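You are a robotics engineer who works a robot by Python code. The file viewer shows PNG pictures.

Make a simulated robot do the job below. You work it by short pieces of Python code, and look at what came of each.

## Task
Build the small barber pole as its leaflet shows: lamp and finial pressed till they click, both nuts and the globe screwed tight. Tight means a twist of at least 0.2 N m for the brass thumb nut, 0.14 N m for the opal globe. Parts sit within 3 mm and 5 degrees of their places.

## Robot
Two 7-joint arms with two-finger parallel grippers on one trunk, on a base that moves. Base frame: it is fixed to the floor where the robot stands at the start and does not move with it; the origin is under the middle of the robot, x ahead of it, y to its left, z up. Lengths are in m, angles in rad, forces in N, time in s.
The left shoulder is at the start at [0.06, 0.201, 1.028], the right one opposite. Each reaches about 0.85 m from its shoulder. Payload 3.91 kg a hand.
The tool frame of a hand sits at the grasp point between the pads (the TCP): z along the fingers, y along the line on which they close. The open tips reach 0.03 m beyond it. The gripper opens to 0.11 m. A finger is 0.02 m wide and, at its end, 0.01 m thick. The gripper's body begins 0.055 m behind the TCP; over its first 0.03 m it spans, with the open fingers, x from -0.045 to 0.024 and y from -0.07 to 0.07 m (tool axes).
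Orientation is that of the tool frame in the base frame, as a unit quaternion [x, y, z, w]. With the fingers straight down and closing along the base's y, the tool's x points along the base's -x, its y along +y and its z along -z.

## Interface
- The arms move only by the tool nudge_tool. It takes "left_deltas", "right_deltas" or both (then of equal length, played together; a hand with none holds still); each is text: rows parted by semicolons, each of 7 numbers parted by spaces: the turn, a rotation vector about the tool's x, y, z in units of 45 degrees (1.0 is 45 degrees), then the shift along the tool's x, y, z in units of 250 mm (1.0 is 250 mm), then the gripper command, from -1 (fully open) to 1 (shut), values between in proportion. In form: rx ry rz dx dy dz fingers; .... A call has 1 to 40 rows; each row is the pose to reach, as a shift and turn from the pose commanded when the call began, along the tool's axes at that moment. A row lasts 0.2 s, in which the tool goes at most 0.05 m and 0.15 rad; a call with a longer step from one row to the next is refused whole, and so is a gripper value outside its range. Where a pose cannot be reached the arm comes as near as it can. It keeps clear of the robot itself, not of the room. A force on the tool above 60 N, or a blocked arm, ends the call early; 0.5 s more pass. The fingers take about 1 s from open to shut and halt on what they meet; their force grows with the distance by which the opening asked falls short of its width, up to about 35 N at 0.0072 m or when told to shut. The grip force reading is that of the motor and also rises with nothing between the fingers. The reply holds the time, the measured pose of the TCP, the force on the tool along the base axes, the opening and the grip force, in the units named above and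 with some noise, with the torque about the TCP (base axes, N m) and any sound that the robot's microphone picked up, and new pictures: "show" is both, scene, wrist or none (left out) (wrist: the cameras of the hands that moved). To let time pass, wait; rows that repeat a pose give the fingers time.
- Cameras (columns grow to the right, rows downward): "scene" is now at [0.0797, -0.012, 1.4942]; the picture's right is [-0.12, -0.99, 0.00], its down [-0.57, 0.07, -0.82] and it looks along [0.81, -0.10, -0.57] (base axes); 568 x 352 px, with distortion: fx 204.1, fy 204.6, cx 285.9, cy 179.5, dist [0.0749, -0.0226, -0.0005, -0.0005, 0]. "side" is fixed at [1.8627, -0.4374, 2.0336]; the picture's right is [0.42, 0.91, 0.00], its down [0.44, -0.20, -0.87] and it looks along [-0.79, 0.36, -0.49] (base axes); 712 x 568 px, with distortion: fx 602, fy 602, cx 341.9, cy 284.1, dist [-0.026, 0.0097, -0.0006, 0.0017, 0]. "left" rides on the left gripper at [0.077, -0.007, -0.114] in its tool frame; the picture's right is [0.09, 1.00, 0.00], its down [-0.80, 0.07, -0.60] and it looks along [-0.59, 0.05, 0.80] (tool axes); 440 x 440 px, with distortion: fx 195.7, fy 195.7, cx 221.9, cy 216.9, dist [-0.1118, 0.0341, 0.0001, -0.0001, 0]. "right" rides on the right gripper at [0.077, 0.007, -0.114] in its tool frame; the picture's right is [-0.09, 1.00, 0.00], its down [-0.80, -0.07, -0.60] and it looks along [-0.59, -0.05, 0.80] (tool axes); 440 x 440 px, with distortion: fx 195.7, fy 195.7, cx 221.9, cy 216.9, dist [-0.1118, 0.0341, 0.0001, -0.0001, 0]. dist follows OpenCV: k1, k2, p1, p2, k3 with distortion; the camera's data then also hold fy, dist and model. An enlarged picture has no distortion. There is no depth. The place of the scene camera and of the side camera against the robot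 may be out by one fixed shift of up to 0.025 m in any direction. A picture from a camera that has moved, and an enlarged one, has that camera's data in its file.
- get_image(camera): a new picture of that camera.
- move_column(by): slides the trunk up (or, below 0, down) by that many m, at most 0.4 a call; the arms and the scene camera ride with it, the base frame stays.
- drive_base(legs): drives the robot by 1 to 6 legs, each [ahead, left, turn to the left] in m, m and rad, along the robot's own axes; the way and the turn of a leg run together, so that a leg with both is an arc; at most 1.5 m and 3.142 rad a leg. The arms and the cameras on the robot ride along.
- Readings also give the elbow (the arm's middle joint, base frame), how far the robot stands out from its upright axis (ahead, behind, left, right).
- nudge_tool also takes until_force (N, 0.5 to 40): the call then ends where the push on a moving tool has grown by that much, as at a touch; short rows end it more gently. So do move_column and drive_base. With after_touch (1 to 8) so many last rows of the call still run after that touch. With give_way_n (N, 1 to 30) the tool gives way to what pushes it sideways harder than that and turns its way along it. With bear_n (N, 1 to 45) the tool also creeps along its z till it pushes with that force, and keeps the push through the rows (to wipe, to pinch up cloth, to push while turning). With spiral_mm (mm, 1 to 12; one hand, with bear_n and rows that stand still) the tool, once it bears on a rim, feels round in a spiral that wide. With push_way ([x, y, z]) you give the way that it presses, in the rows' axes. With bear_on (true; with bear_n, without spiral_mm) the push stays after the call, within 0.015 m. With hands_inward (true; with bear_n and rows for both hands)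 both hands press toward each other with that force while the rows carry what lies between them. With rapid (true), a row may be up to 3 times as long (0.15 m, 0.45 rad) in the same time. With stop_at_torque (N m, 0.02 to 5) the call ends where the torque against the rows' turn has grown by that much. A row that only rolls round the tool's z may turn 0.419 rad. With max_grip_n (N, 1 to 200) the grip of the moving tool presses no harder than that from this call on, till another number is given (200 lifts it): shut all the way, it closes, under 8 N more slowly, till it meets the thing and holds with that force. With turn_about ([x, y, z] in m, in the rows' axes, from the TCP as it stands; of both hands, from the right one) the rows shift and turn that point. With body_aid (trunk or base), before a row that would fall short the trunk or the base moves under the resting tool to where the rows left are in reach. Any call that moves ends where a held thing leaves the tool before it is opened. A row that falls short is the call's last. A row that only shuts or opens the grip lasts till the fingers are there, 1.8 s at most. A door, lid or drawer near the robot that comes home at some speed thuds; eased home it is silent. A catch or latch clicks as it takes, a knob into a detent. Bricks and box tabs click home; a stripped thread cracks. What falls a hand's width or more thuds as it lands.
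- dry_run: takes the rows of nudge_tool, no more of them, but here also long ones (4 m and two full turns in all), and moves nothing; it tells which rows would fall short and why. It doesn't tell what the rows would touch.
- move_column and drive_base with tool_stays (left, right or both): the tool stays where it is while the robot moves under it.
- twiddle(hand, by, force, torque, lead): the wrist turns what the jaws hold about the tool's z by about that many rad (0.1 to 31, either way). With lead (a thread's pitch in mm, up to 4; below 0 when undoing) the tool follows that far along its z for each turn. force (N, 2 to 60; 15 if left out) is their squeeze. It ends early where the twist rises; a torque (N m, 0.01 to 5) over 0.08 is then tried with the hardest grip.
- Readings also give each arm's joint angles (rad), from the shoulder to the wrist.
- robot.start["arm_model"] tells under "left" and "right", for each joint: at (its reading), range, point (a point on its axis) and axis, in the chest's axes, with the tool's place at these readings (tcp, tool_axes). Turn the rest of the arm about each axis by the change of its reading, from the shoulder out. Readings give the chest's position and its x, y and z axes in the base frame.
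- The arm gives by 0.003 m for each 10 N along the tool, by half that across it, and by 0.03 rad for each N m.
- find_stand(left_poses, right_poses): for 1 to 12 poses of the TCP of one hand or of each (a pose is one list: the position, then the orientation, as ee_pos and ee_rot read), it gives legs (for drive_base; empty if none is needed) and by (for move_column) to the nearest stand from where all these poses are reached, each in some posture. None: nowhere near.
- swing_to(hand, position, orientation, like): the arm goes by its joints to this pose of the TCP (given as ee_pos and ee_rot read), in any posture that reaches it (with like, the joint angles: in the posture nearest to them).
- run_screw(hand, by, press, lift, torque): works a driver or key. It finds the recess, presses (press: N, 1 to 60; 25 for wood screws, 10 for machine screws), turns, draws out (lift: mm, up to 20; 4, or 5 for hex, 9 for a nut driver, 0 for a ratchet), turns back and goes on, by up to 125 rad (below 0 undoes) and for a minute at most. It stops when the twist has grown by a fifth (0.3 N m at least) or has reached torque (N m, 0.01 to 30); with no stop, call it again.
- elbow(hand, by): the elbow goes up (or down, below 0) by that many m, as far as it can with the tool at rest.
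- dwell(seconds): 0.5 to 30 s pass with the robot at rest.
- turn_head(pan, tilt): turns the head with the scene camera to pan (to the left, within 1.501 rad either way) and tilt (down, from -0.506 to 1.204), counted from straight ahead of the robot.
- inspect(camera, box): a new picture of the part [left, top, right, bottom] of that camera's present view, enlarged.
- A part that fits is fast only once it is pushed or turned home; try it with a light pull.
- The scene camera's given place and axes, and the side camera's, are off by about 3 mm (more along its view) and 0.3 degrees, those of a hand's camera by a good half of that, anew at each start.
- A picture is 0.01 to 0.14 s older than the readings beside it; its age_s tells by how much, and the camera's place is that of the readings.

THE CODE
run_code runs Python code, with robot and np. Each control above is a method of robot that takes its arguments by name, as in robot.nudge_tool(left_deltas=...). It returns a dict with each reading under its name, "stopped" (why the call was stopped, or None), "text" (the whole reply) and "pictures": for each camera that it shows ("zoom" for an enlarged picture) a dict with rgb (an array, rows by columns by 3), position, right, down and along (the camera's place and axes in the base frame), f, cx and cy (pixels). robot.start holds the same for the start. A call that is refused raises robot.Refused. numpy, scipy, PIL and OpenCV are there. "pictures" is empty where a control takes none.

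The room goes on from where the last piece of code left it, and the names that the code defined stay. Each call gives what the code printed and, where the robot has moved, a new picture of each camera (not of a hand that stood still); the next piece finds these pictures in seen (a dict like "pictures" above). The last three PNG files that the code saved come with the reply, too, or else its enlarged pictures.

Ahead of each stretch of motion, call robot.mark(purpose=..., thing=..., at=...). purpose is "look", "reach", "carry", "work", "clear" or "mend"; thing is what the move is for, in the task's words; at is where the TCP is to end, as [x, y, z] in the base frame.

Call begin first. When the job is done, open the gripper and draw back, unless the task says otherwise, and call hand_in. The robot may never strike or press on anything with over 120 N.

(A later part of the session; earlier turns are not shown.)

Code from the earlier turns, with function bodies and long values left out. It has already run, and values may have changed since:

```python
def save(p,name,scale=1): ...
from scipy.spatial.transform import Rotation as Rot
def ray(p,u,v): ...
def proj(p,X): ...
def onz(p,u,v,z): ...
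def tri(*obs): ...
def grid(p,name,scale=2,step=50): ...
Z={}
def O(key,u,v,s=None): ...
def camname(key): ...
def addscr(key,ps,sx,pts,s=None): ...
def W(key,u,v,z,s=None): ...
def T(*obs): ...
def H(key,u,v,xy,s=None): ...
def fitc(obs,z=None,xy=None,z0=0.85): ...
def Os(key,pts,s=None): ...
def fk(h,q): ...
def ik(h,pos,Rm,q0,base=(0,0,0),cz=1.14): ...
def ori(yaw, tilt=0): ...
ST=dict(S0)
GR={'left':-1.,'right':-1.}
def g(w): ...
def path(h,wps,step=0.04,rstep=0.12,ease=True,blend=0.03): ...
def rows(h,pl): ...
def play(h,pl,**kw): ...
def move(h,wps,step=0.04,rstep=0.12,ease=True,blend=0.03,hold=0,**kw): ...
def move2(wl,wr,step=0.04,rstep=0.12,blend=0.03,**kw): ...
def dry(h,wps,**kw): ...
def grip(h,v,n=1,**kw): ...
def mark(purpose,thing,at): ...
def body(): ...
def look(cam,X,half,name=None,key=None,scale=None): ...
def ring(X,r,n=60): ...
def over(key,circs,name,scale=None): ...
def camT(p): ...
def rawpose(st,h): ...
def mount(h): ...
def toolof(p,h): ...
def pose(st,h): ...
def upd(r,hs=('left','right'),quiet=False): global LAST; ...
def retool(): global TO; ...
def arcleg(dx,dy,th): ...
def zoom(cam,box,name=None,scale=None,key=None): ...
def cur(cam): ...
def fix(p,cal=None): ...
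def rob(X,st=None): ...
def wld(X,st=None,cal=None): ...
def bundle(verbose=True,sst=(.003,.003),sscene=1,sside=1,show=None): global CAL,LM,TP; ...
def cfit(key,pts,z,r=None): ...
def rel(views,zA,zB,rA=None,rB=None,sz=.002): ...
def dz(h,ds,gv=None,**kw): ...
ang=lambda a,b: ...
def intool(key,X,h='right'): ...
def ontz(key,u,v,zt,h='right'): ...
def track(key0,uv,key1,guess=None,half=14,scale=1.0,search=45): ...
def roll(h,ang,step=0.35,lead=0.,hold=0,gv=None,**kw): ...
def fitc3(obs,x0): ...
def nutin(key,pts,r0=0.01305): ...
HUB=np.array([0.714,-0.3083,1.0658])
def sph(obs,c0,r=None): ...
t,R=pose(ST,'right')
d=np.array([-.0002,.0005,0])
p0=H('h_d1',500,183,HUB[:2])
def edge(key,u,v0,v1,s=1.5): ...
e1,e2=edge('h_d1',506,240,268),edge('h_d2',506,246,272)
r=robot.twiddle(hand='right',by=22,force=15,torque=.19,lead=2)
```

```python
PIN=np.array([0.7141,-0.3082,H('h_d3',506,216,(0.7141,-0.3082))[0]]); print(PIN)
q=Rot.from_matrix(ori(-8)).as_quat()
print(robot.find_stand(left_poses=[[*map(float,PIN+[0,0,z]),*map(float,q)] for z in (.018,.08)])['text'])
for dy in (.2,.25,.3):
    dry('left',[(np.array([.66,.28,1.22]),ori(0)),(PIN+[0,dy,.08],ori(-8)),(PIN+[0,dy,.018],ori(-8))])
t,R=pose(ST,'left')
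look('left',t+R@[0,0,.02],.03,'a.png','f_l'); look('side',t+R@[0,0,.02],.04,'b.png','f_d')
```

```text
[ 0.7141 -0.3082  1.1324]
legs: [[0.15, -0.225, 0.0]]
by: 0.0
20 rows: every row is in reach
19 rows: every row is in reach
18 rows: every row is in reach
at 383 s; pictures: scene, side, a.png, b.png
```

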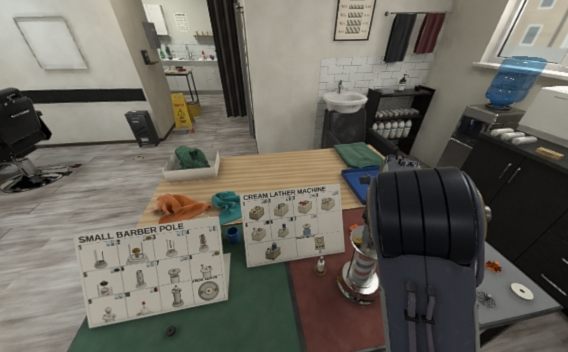

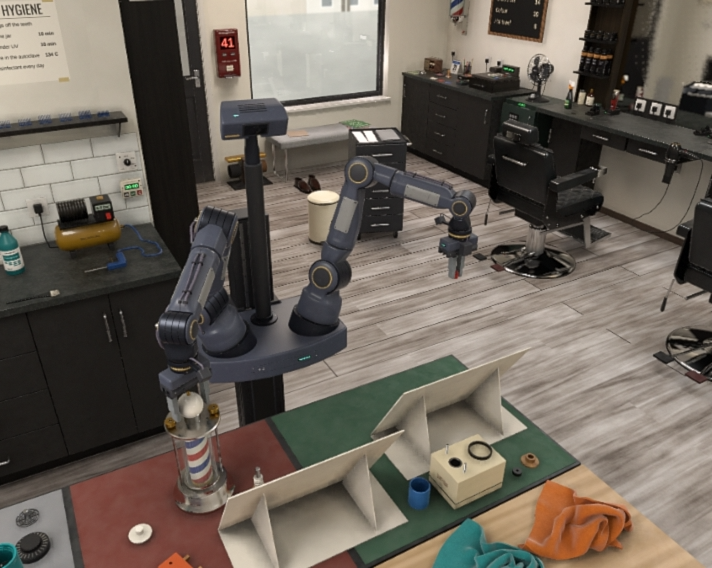

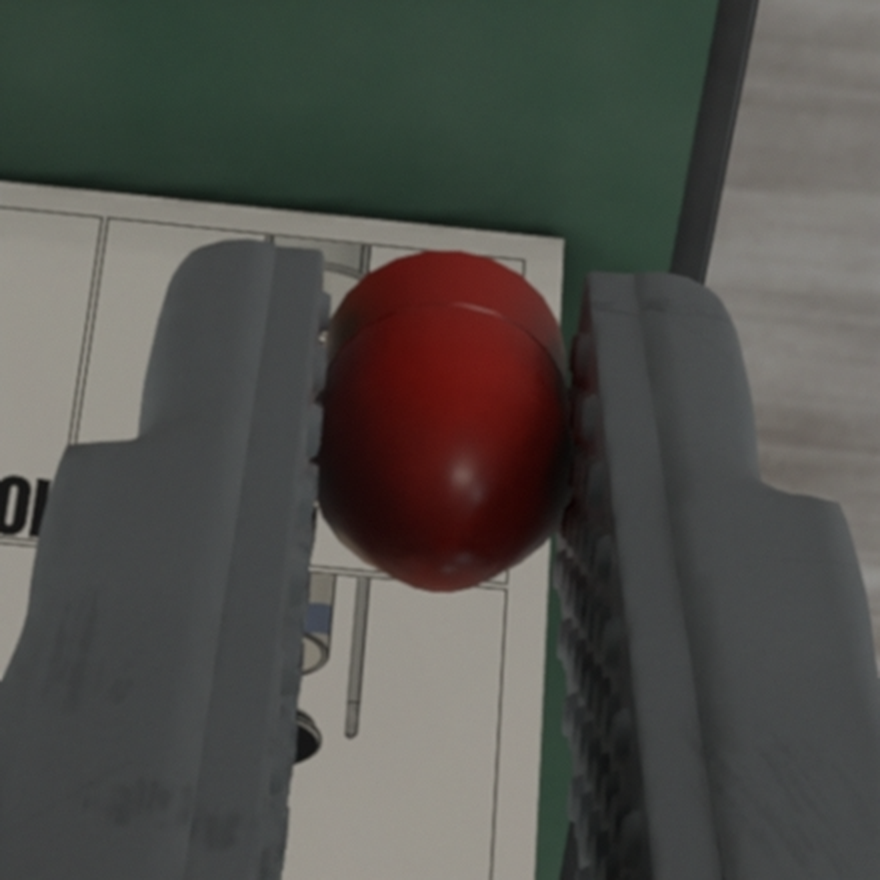

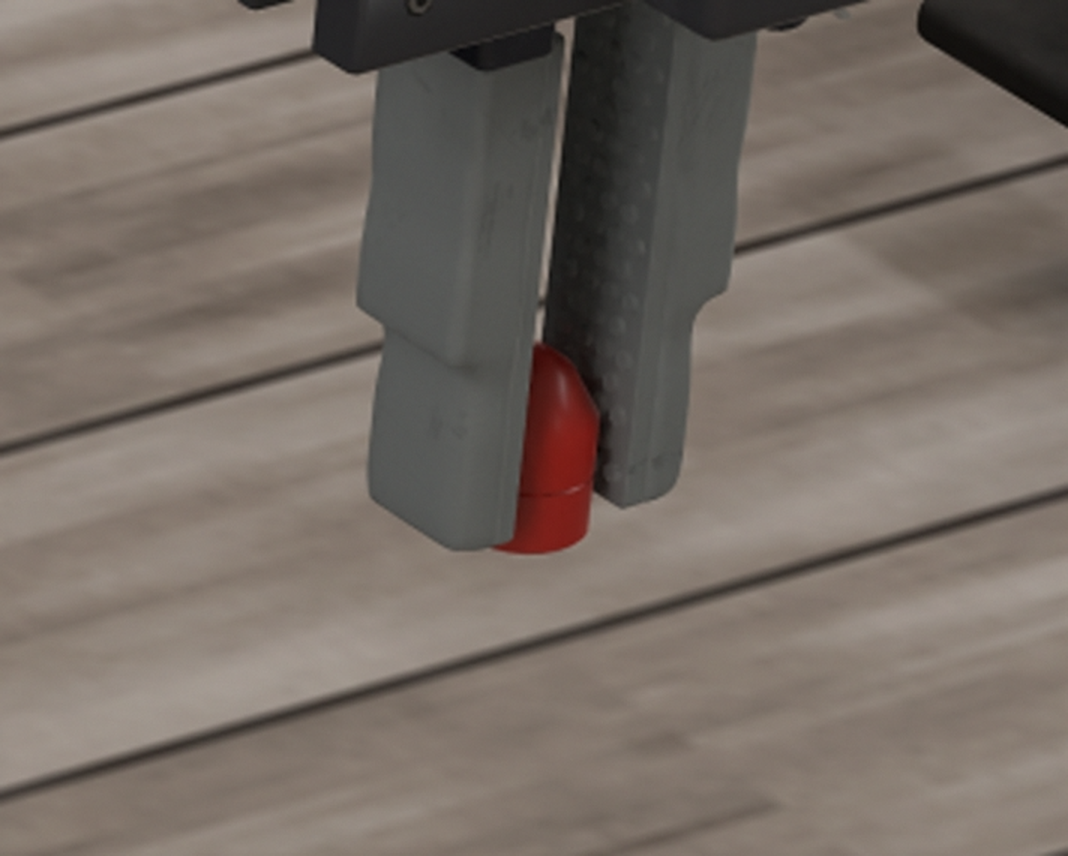

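```python
t,R=pose(ST,'right')
gw=GR['right']
wr=[(t+[0,0,.085],ori(-140),gw),(np.array([.56,-.46,1.205]),ori(-50),gw)]
wl=[(np.array([.66,.28,1.21]),ori(0)),(PIN+[0,.27,.0328+.035],ori(-8))]
pl=path('right',wr,.04,.13,True,.02); txt=robot.dry_run(right_deltas=rows('right',pl))['text']; print(len(pl),txt)
for p,_,_ in pl[:6]: print(p)
assert 'every row is in reach' in txt
mark('clear','opal globe',wr[-1][0])
move2(wl,wr,step=.04,rstep=.13,blend=.02)
if not LAST['stopped'] and pose(ST,'right')[0][2]>1.19 and pose(ST,'left')[0][2]>1.19:
    mark('carry','finial',PIN+[0,0,.0328-.009])
    r=robot.drive_base(legs=[[0,-.27,0]]); NOW=4; upd(r); body()
    look('left',PIN+[0,0,.01],.05,'a.png','f_l'); look('scene',PIN+[0,0,.02],.06,'b.png','f_s'); look('side',PIN+[0,0,.02],.06,'c.png','f_d')
```

```text
16 every row is in reach
[ 0.7143 -0.308   1.1261]
[ 0.7143 -0.308   1.1645]
[ 0.7098 -0.3124  1.1894]
[ 0.6979 -0.3242  1.1916]
[ 0.6856 -0.3362  1.1928]
[ 0.6734 -0.3483  1.194 ]
t=387.6 left pos [ 0.716  -0.0387  1.2001] ypr [-7.96 -0.21 -0.  ] F [-0.6, -0.5, 0.0] T [0.02, 0.01, -0.03] w 0.0167 ff 22.2 q [-0.463, 0.778, 0.489, 1.093, -0.564, 1.62, 0.785]
t=387.6 right pos [ 0.5592 -0.4599  1.2045] ypr [-50.21  -0.04   0.31] F [-0.6, -0.6, -0.2] T [0.0, 0.0, 0.0] w 0.0735 ff 0.0 q [-0.73, -0.127, -1.19, 1.524, -0.426, 1.501, 0.403]
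t=389.9 left pos [ 0.7149 -0.3081  1.1985] ypr [-7.92 -0.15  0.11] F [-0.2, -0.7, 0.0] T [0.02, 0.0, -0.01] w 0.0167 ff 21.7 q [-0.461, 0.778, 0.489, 1.096, -0.564, 1.618, 0.785]
t=389.9 right pos [ 0.5597 -0.7313  1.2051] ypr [-50.31  -0.01   0.38] F [-0.2, -0.6, -0.5] T [0.02, 0.0, -0.02] w 0.0735 ff 0.0 q [-0.731, -0.127, -1.192, 1.524, -0.424, 1.501, 0.401]
base [0.2519, -0.2428, -0.004] chest [0.2529, -0.243, 1.1264] [[1.0, -0.0021, -0.0015], [0.0021, 1.0, 0.0015], [0.0015, -0.0015, 1.0]] [-0.571, 0.019]
at 390 s; pictures: scene, right, left, side, a.png, b.png, c.png
```

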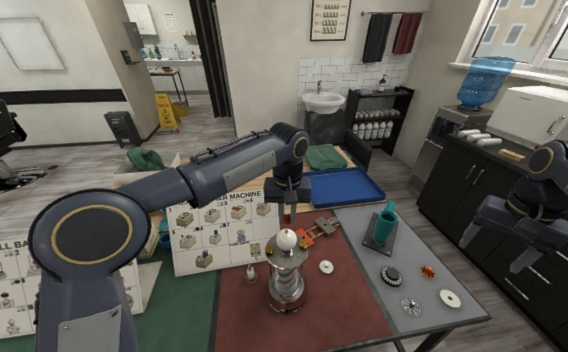

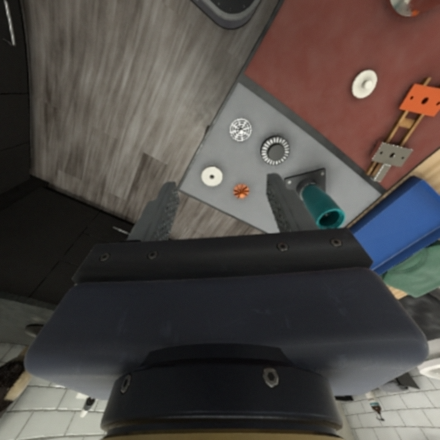

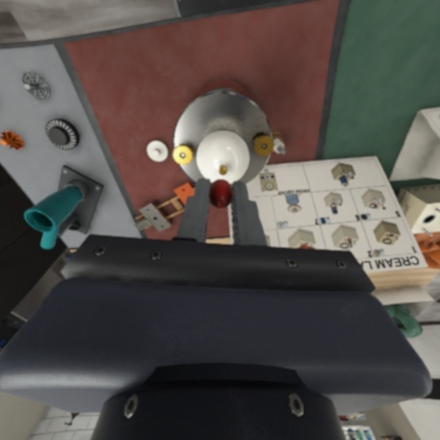

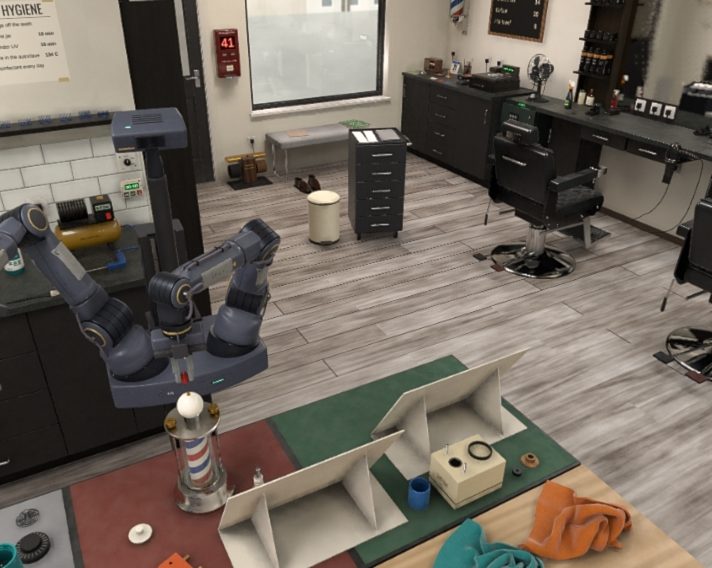

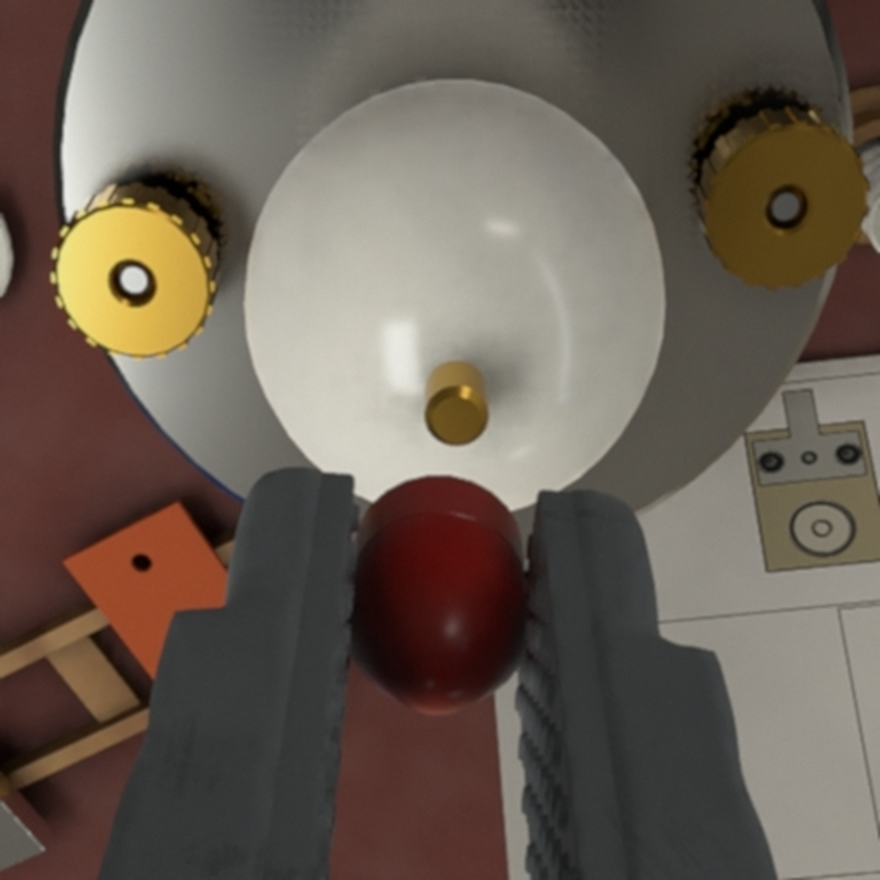

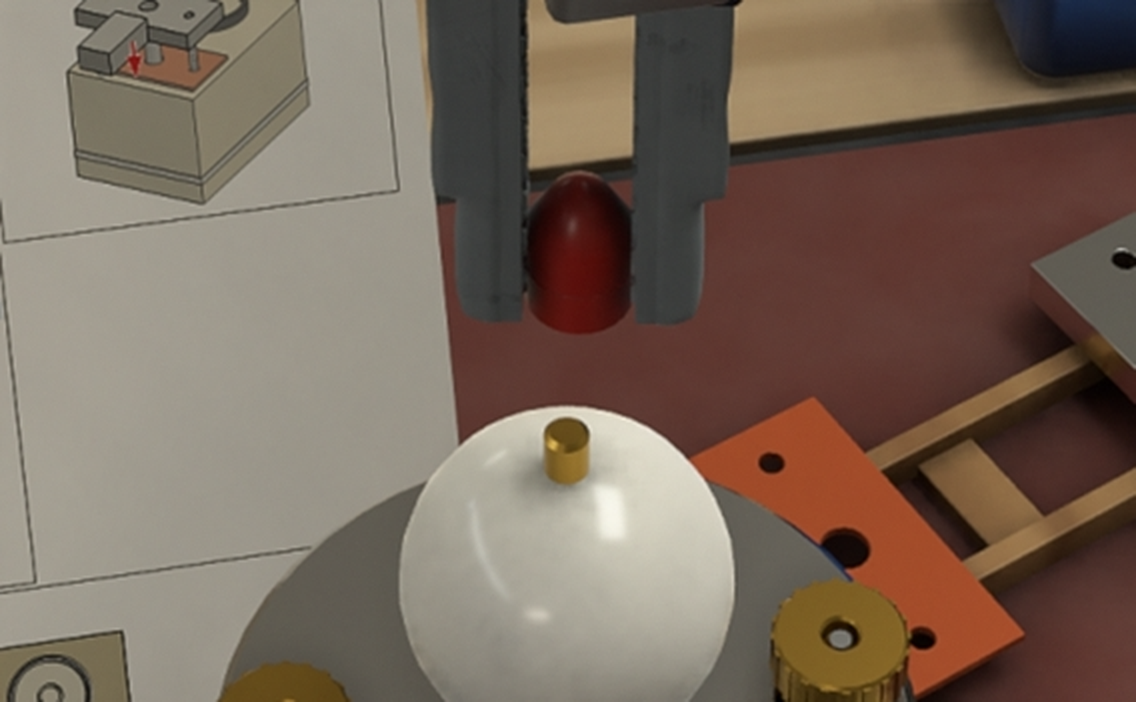

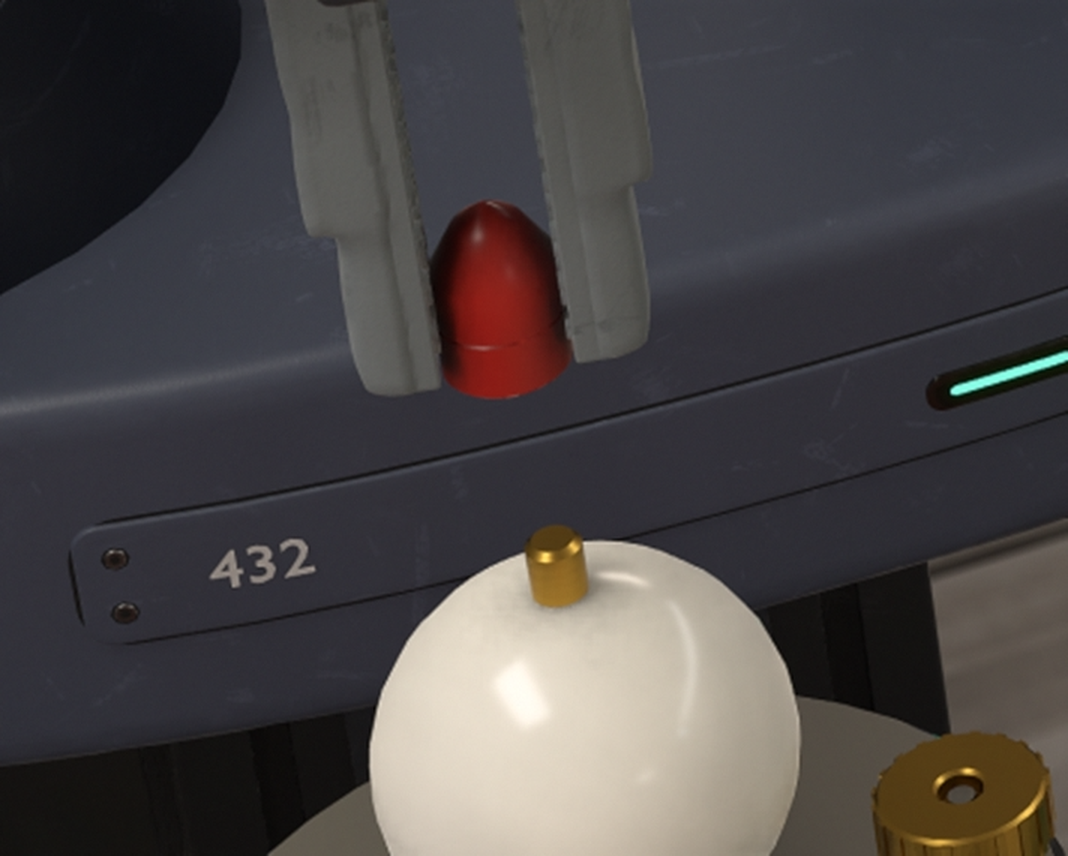

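```python
pin,res=T(O('f_s',567,433),O('f_d',554,540)); print(pin,res)
foot=[O('f_s',*p) for p in [(529,298),(538,318),(558,330),(580,333),(605,329),(624,315),(631,298)]]+[O('f_d',*p) for p in [(443,378),(462,393),(495,398),(530,393),(558,378),(571,356)]]
fc=fitc(foot,z0=1.165); print(fc, pin-fc[0][:3])
print('tip',T(O('f_s',580,176),O('f_d',489,202)))
t,R=pose(ST,'left'); gap=fc[0][2]-pin[2]
pt=ontz('f_l',456,419,.0328+gap,'left'); print(pt,R@pt)
ft=np.array([ontz('f_l',*p,.0328,'left') for p in [(360,530),(375,503),(405,483),(440,476),(475,484),(505,505),(520,535)]])[:,:2]
s=np.linalg.lstsq(np.c_[2*ft,np.ones(len(ft))],(ft**2).sum(1),rcond=None)[0]; print(s[:2],np.sqrt(s[2]+s[:2]@s[:2]))
```

```text
[ 0.714  -0.3081  1.1324] [0.0002 0.0002]
(array([ 0.7147, -0.3104,  1.1657,  0.0087]), np.float64(0.15)) [-0.0007  0.0023 -0.0333]
tip (array([ 0.7148, -0.31  ,  1.1929]), array([0.0005, 0.0005]))
[0.0006 0.0016 0.0661] [-0.0002  0.0018 -0.0661]
[ 0.     -0.0002] 0.008671030145496752
at 390 s; pictures: none, as the robot has not moved
```

```python
t,R=pose(ST,'left'); d=np.array([-.0005,.0022,0])
move('left',[(t+d+[0,0,-.029],R)],step=.012)
look('left',PIN+[0,0,.005],.05,'a.png','f_l2'); look('scene',PIN+[0,0,.008],.035,'b.png','f_s2'); look('side',PIN+[0,0,.008],.035,'c.png','f_d2')
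```

```text
t=391.0 left pos [ 0.7148 -0.3073  1.1688] ypr [-8.03 -0.17  0.03] F [-0.1, 0.2, 0.8] T [-0.06, -0.03, 0.0] w 0.0167 ff 22.3 q [-0.435, 0.778, 0.478, 1.185, -0.565, 1.532, 0.801]
at 391 s; pictures: scene, left, side, a.png, b.png, c.png
```

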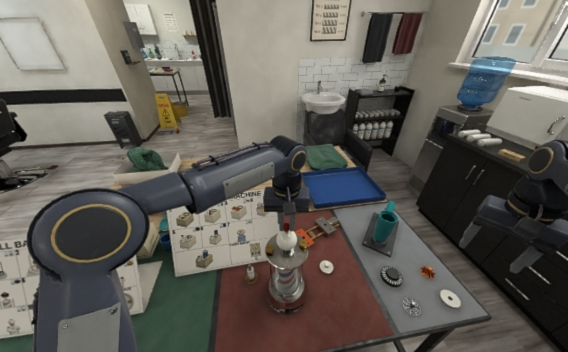

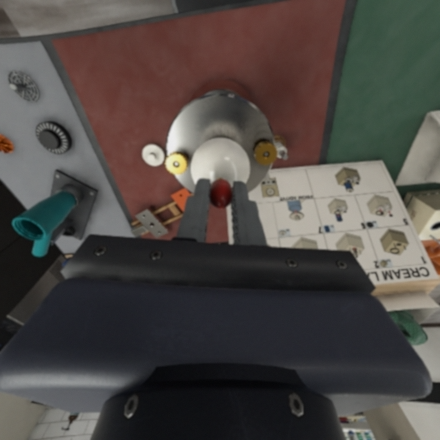

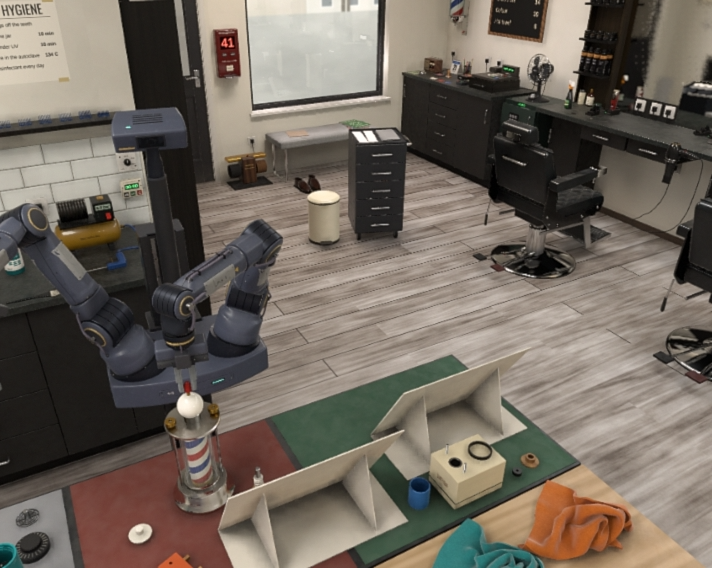

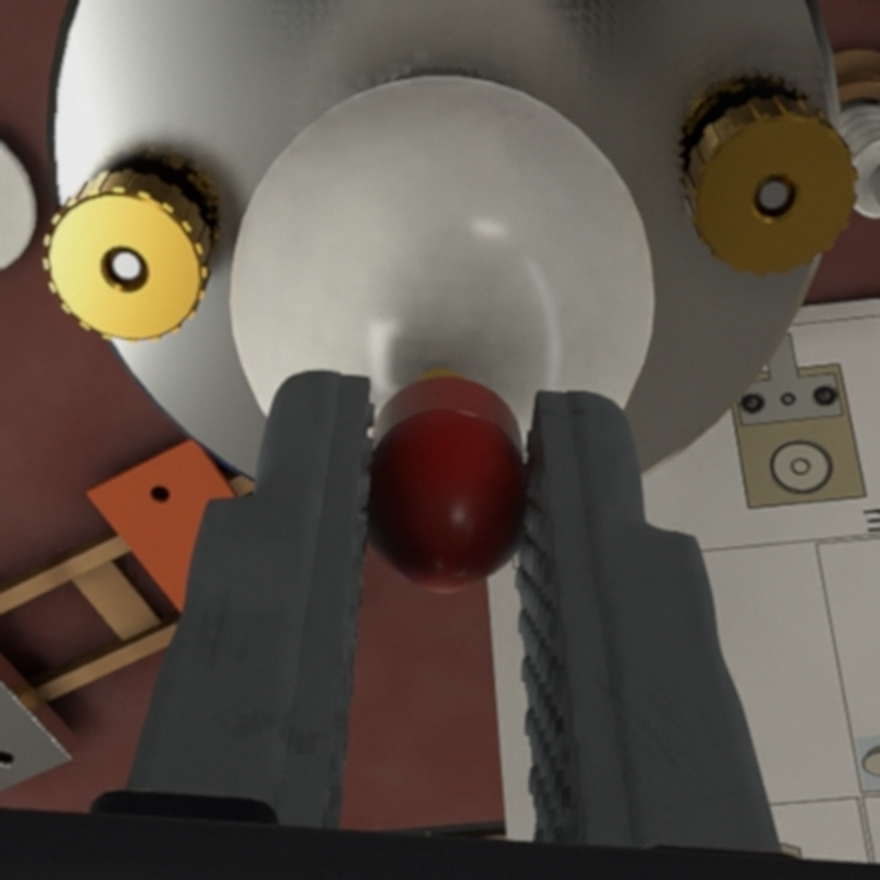

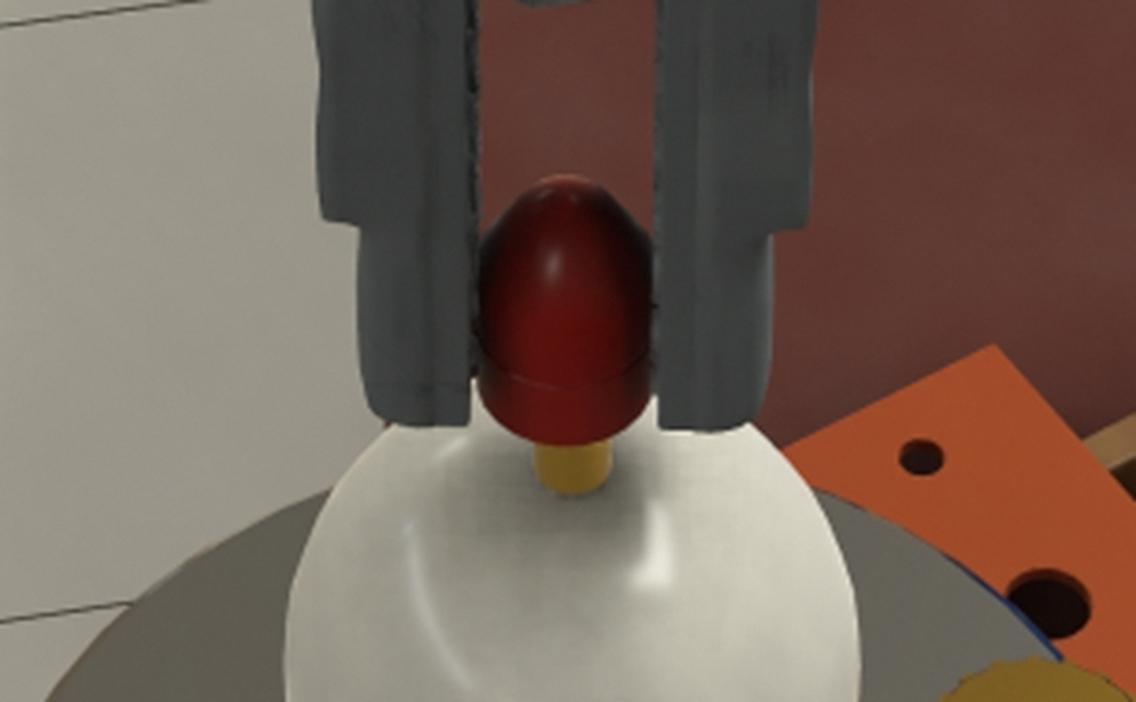

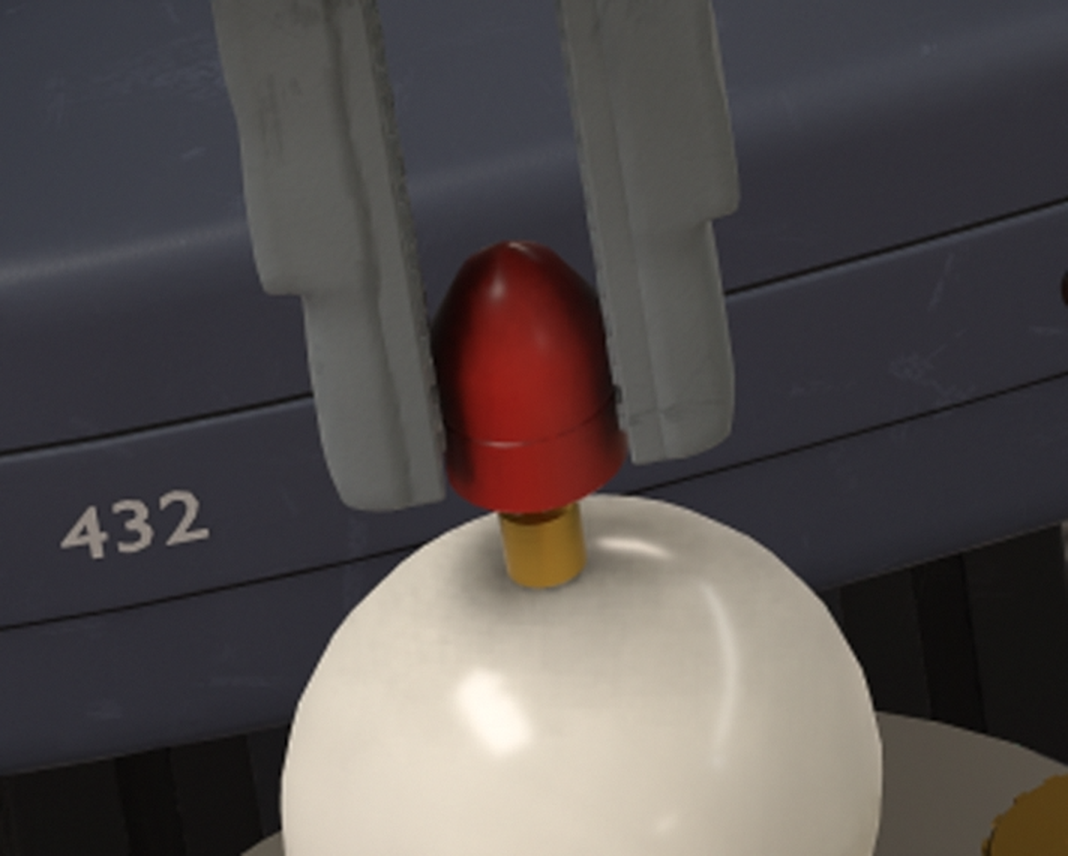

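```python
foot=[O('f_s2',*p) for p in [(478,385),(490,417),(520,438),(565,446),(610,438),(640,416),(652,388)]]+[O('f_d2',*p) for p in [(447,482),(470,503),(497,511),(535,512),(578,502),(610,482),(626,452)]]
fc=fitc(foot,z0=1.136); print(fc)
pb=[O('f_s2',*p) for p in [(534,465),(545,486),(573,495),(600,487),(612,466)]]+[O('f_d2',*p) for p in [(507,570),(520,584),(545,588),(572,580),(585,560)]]
pc=fitc(pb,z0=1.123); print(pc)
d=(pc[0][:3]+pin)/2-fc[0][:3]; d[2]=0; print(d)
assert np.linalg.norm(d)<.0016
t,R=pose(ST,'left'); zf0=fc[0][2]; tz0=t[2]
r=move('left',[(t+d+[0,0,-.002],R),(t+d+[0,0,-.015],R)],step=.0015,ease=False,blend=0,until_force=4)
print(r.get('heard'))
look('left',PIN+[0,0,.005],.05,'a.png','f_l3'); look('scene',PIN+[0,0,.008],.035,'b.png','f_s3'); look('side',PIN+[0,0,.008],.035,'c.png','f_d3')
```

```text
(array([ 0.714 , -0.3074,  1.1368,  0.0089]), np.float64(0.13))
(array([ 0.7141, -0.3082,  1.1235,  0.0039]), np.float64(0.1))
[ 0.0001 -0.0007  0.    ]
t=394.0 left pos [ 0.715  -0.3074  1.157 ] ypr [-7.95  0.    0.04] F [-0.2, -0.1, -0.2] T [-0.02, 0.11, -0.03] w 0.0167 ff 22.0 q [-0.428, 0.787, 0.471, 1.211, -0.567, 1.499, 0.806]
  stopped: stopped in row 11 (left hand): the force on the tool changed by as much as was asked; the commanded pose now lies on the row's line, as far along as the tool got {'heard': 'snap', 'stopped in row 11 (left hand)': "the force on the tool changed by as much as was asked; the commanded pose now lies on the row's line, as far along as the tool got"}
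snap
at 394 s; pictures: scene, left, side, a.png, b.png, c.png
```

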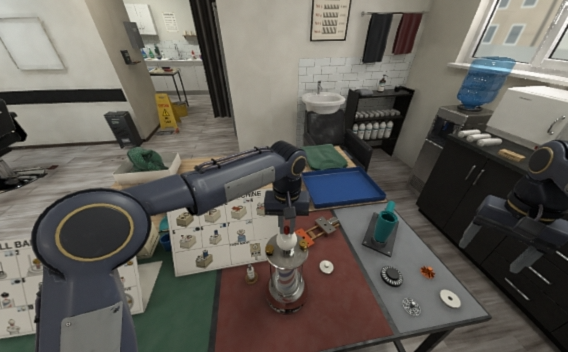

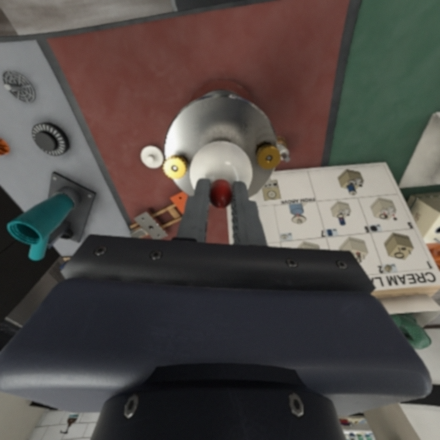

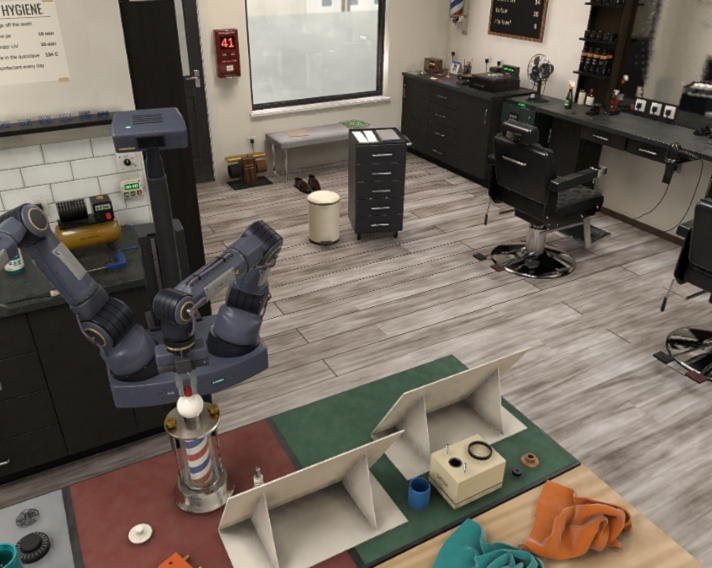

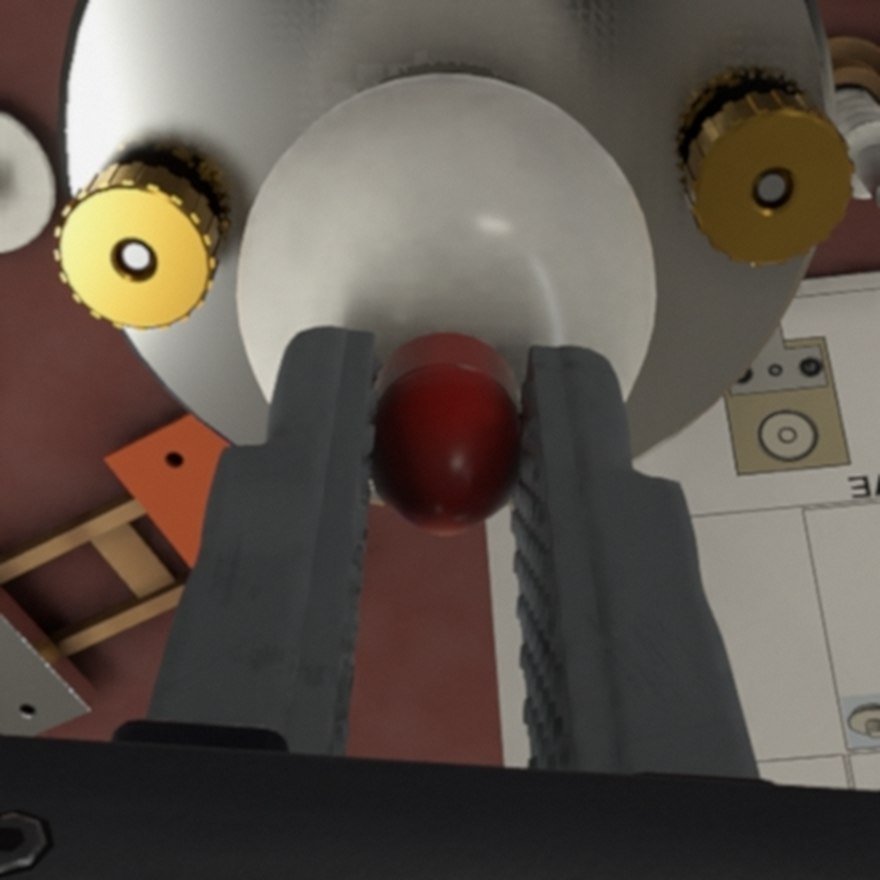

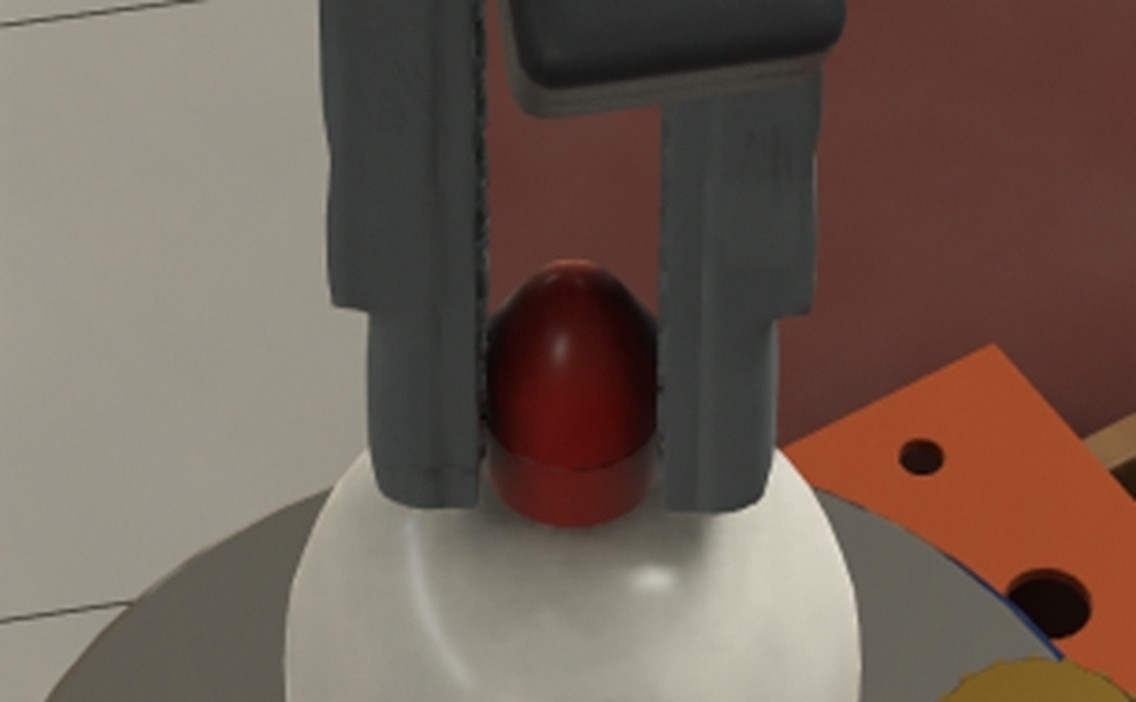

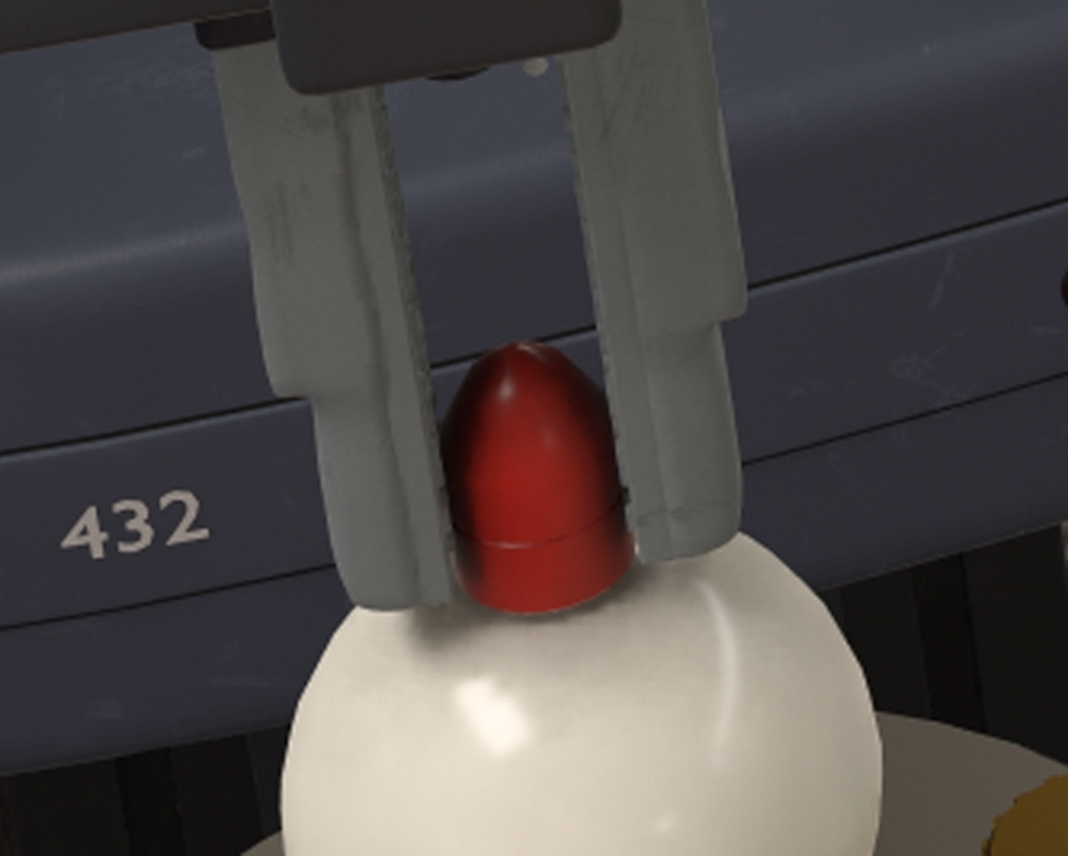

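```python
t,R=pose(ST,'left')
mark('work','finial',t)
r=dz('left',[-.0006,-.0012,-.0012,-.0012,-.0012]); print(r.get('heard'))
look('scene',PIN+[0,0,.008],.035,'b.png','f_s4'); look('side',PIN+[0,0,.008],.035,'c.png','f_d4')
```

```text
t=395.0 left pos [ 0.7146 -0.3077  1.1576] ypr [-7.97 -0.05  0.11] F [-1.1, 2.8, -2.8] T [0.05, 0.1, -0.02] w 0.0167 ff 21.9 q [-0.431, 0.789, 0.471, 1.208, -0.567, 1.503, 0.806]
  stopped: None {'left_mean force': [-0.79, 2.09, -3.5], 'right_mean force': [0.18, 0.07, 0.18]}
None
at 395 s; pictures: scene, side, b.png, c.png
```

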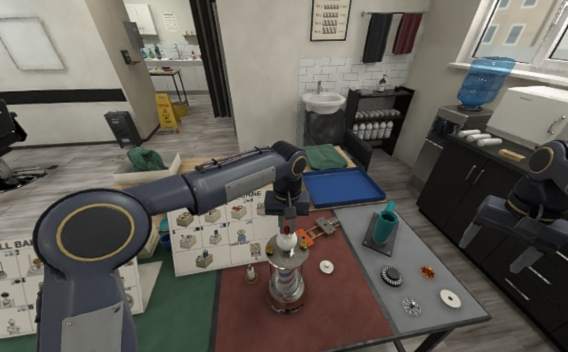

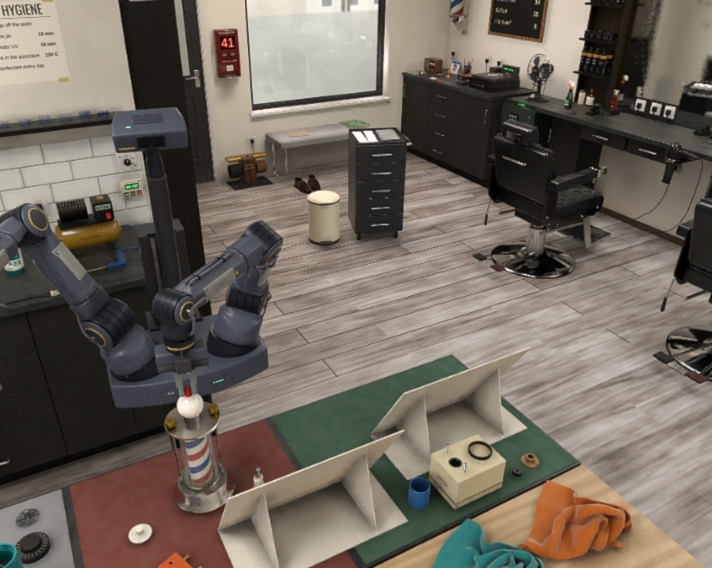

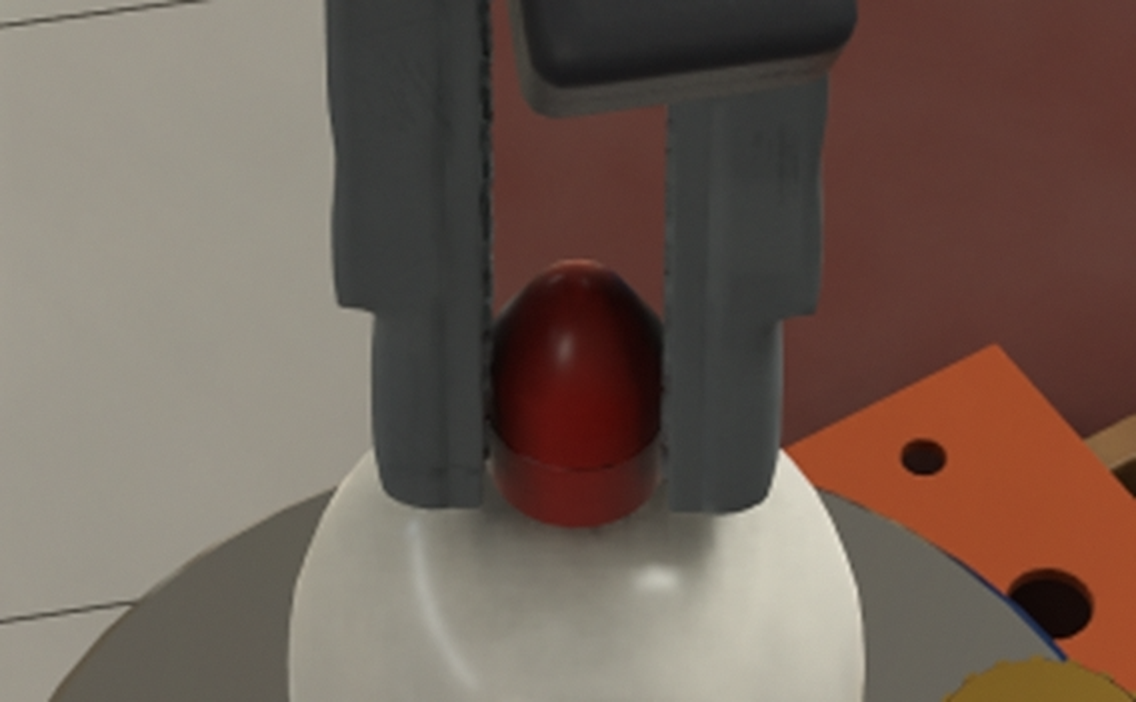

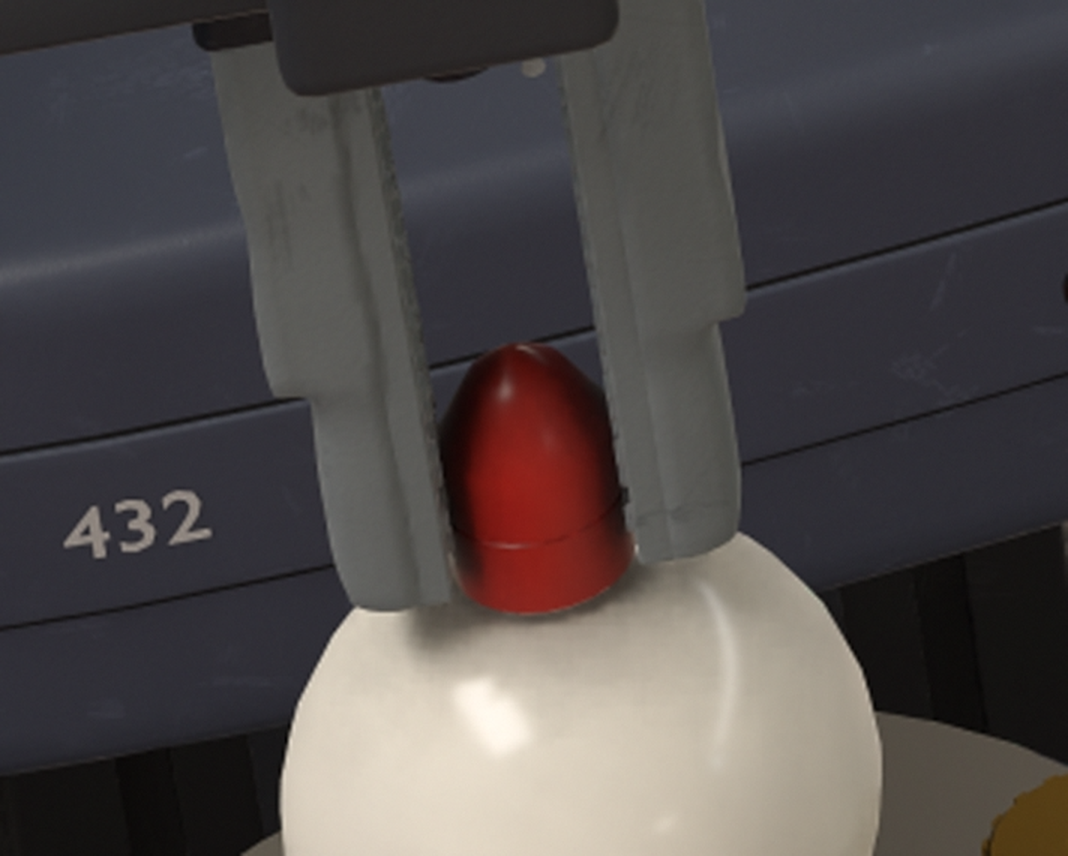

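```python
t,R=pose(ST,'left'); end=np.array([.56,0.0,1.225])
mark('clear','finial',end)
r=grip('left',g(.05)); print(r.get('heard'))
t,R=pose(ST,'left')
r=move('left',[(t+[0,0,.06],ori(-8),g(.07)),(end,ori(0),g(.08))],step=.04,blend=.018); print(r.get('heard'))
look('scene',(0.714,-0.308,1.0),.19,'a.png','e_s'); look('side',(0.714,-0.308,.975),.19,'b.png','e_d'); look('side',(0.714,-0.308,1.09),.075,'c.png','e_d2')
```

```text
t=396.4 left pos [ 0.715  -0.3078  1.1579] ypr [-7.99 -0.05  0.08] F [0.5, 0.9, -0.1] T [0.01, 0.04, -0.02] w 0.05 ff 0.0 q [-0.429, 0.789, 0.471, 1.208, -0.567, 1.503, 0.805]
  stopped: None {'left_mean force': [-0.38, 0.36, -0.69], 'right_mean force': [0.15, 0.29, -0.09]}
None
t=399.9 left pos [0.5589 0.0005 1.2252] ypr [ 0.   -0.18  0.04] F [-1.2, -0.8, -0.6] T [-0.02, -0.01, 0.0] w 0.0796 ff 0.1 q [0.049, -0.176, 0.251, 1.847, -0.3, 1.534, 0.22]
None
at 400 s; pictures: scene, left, side, a.png, b.png, c.png
```

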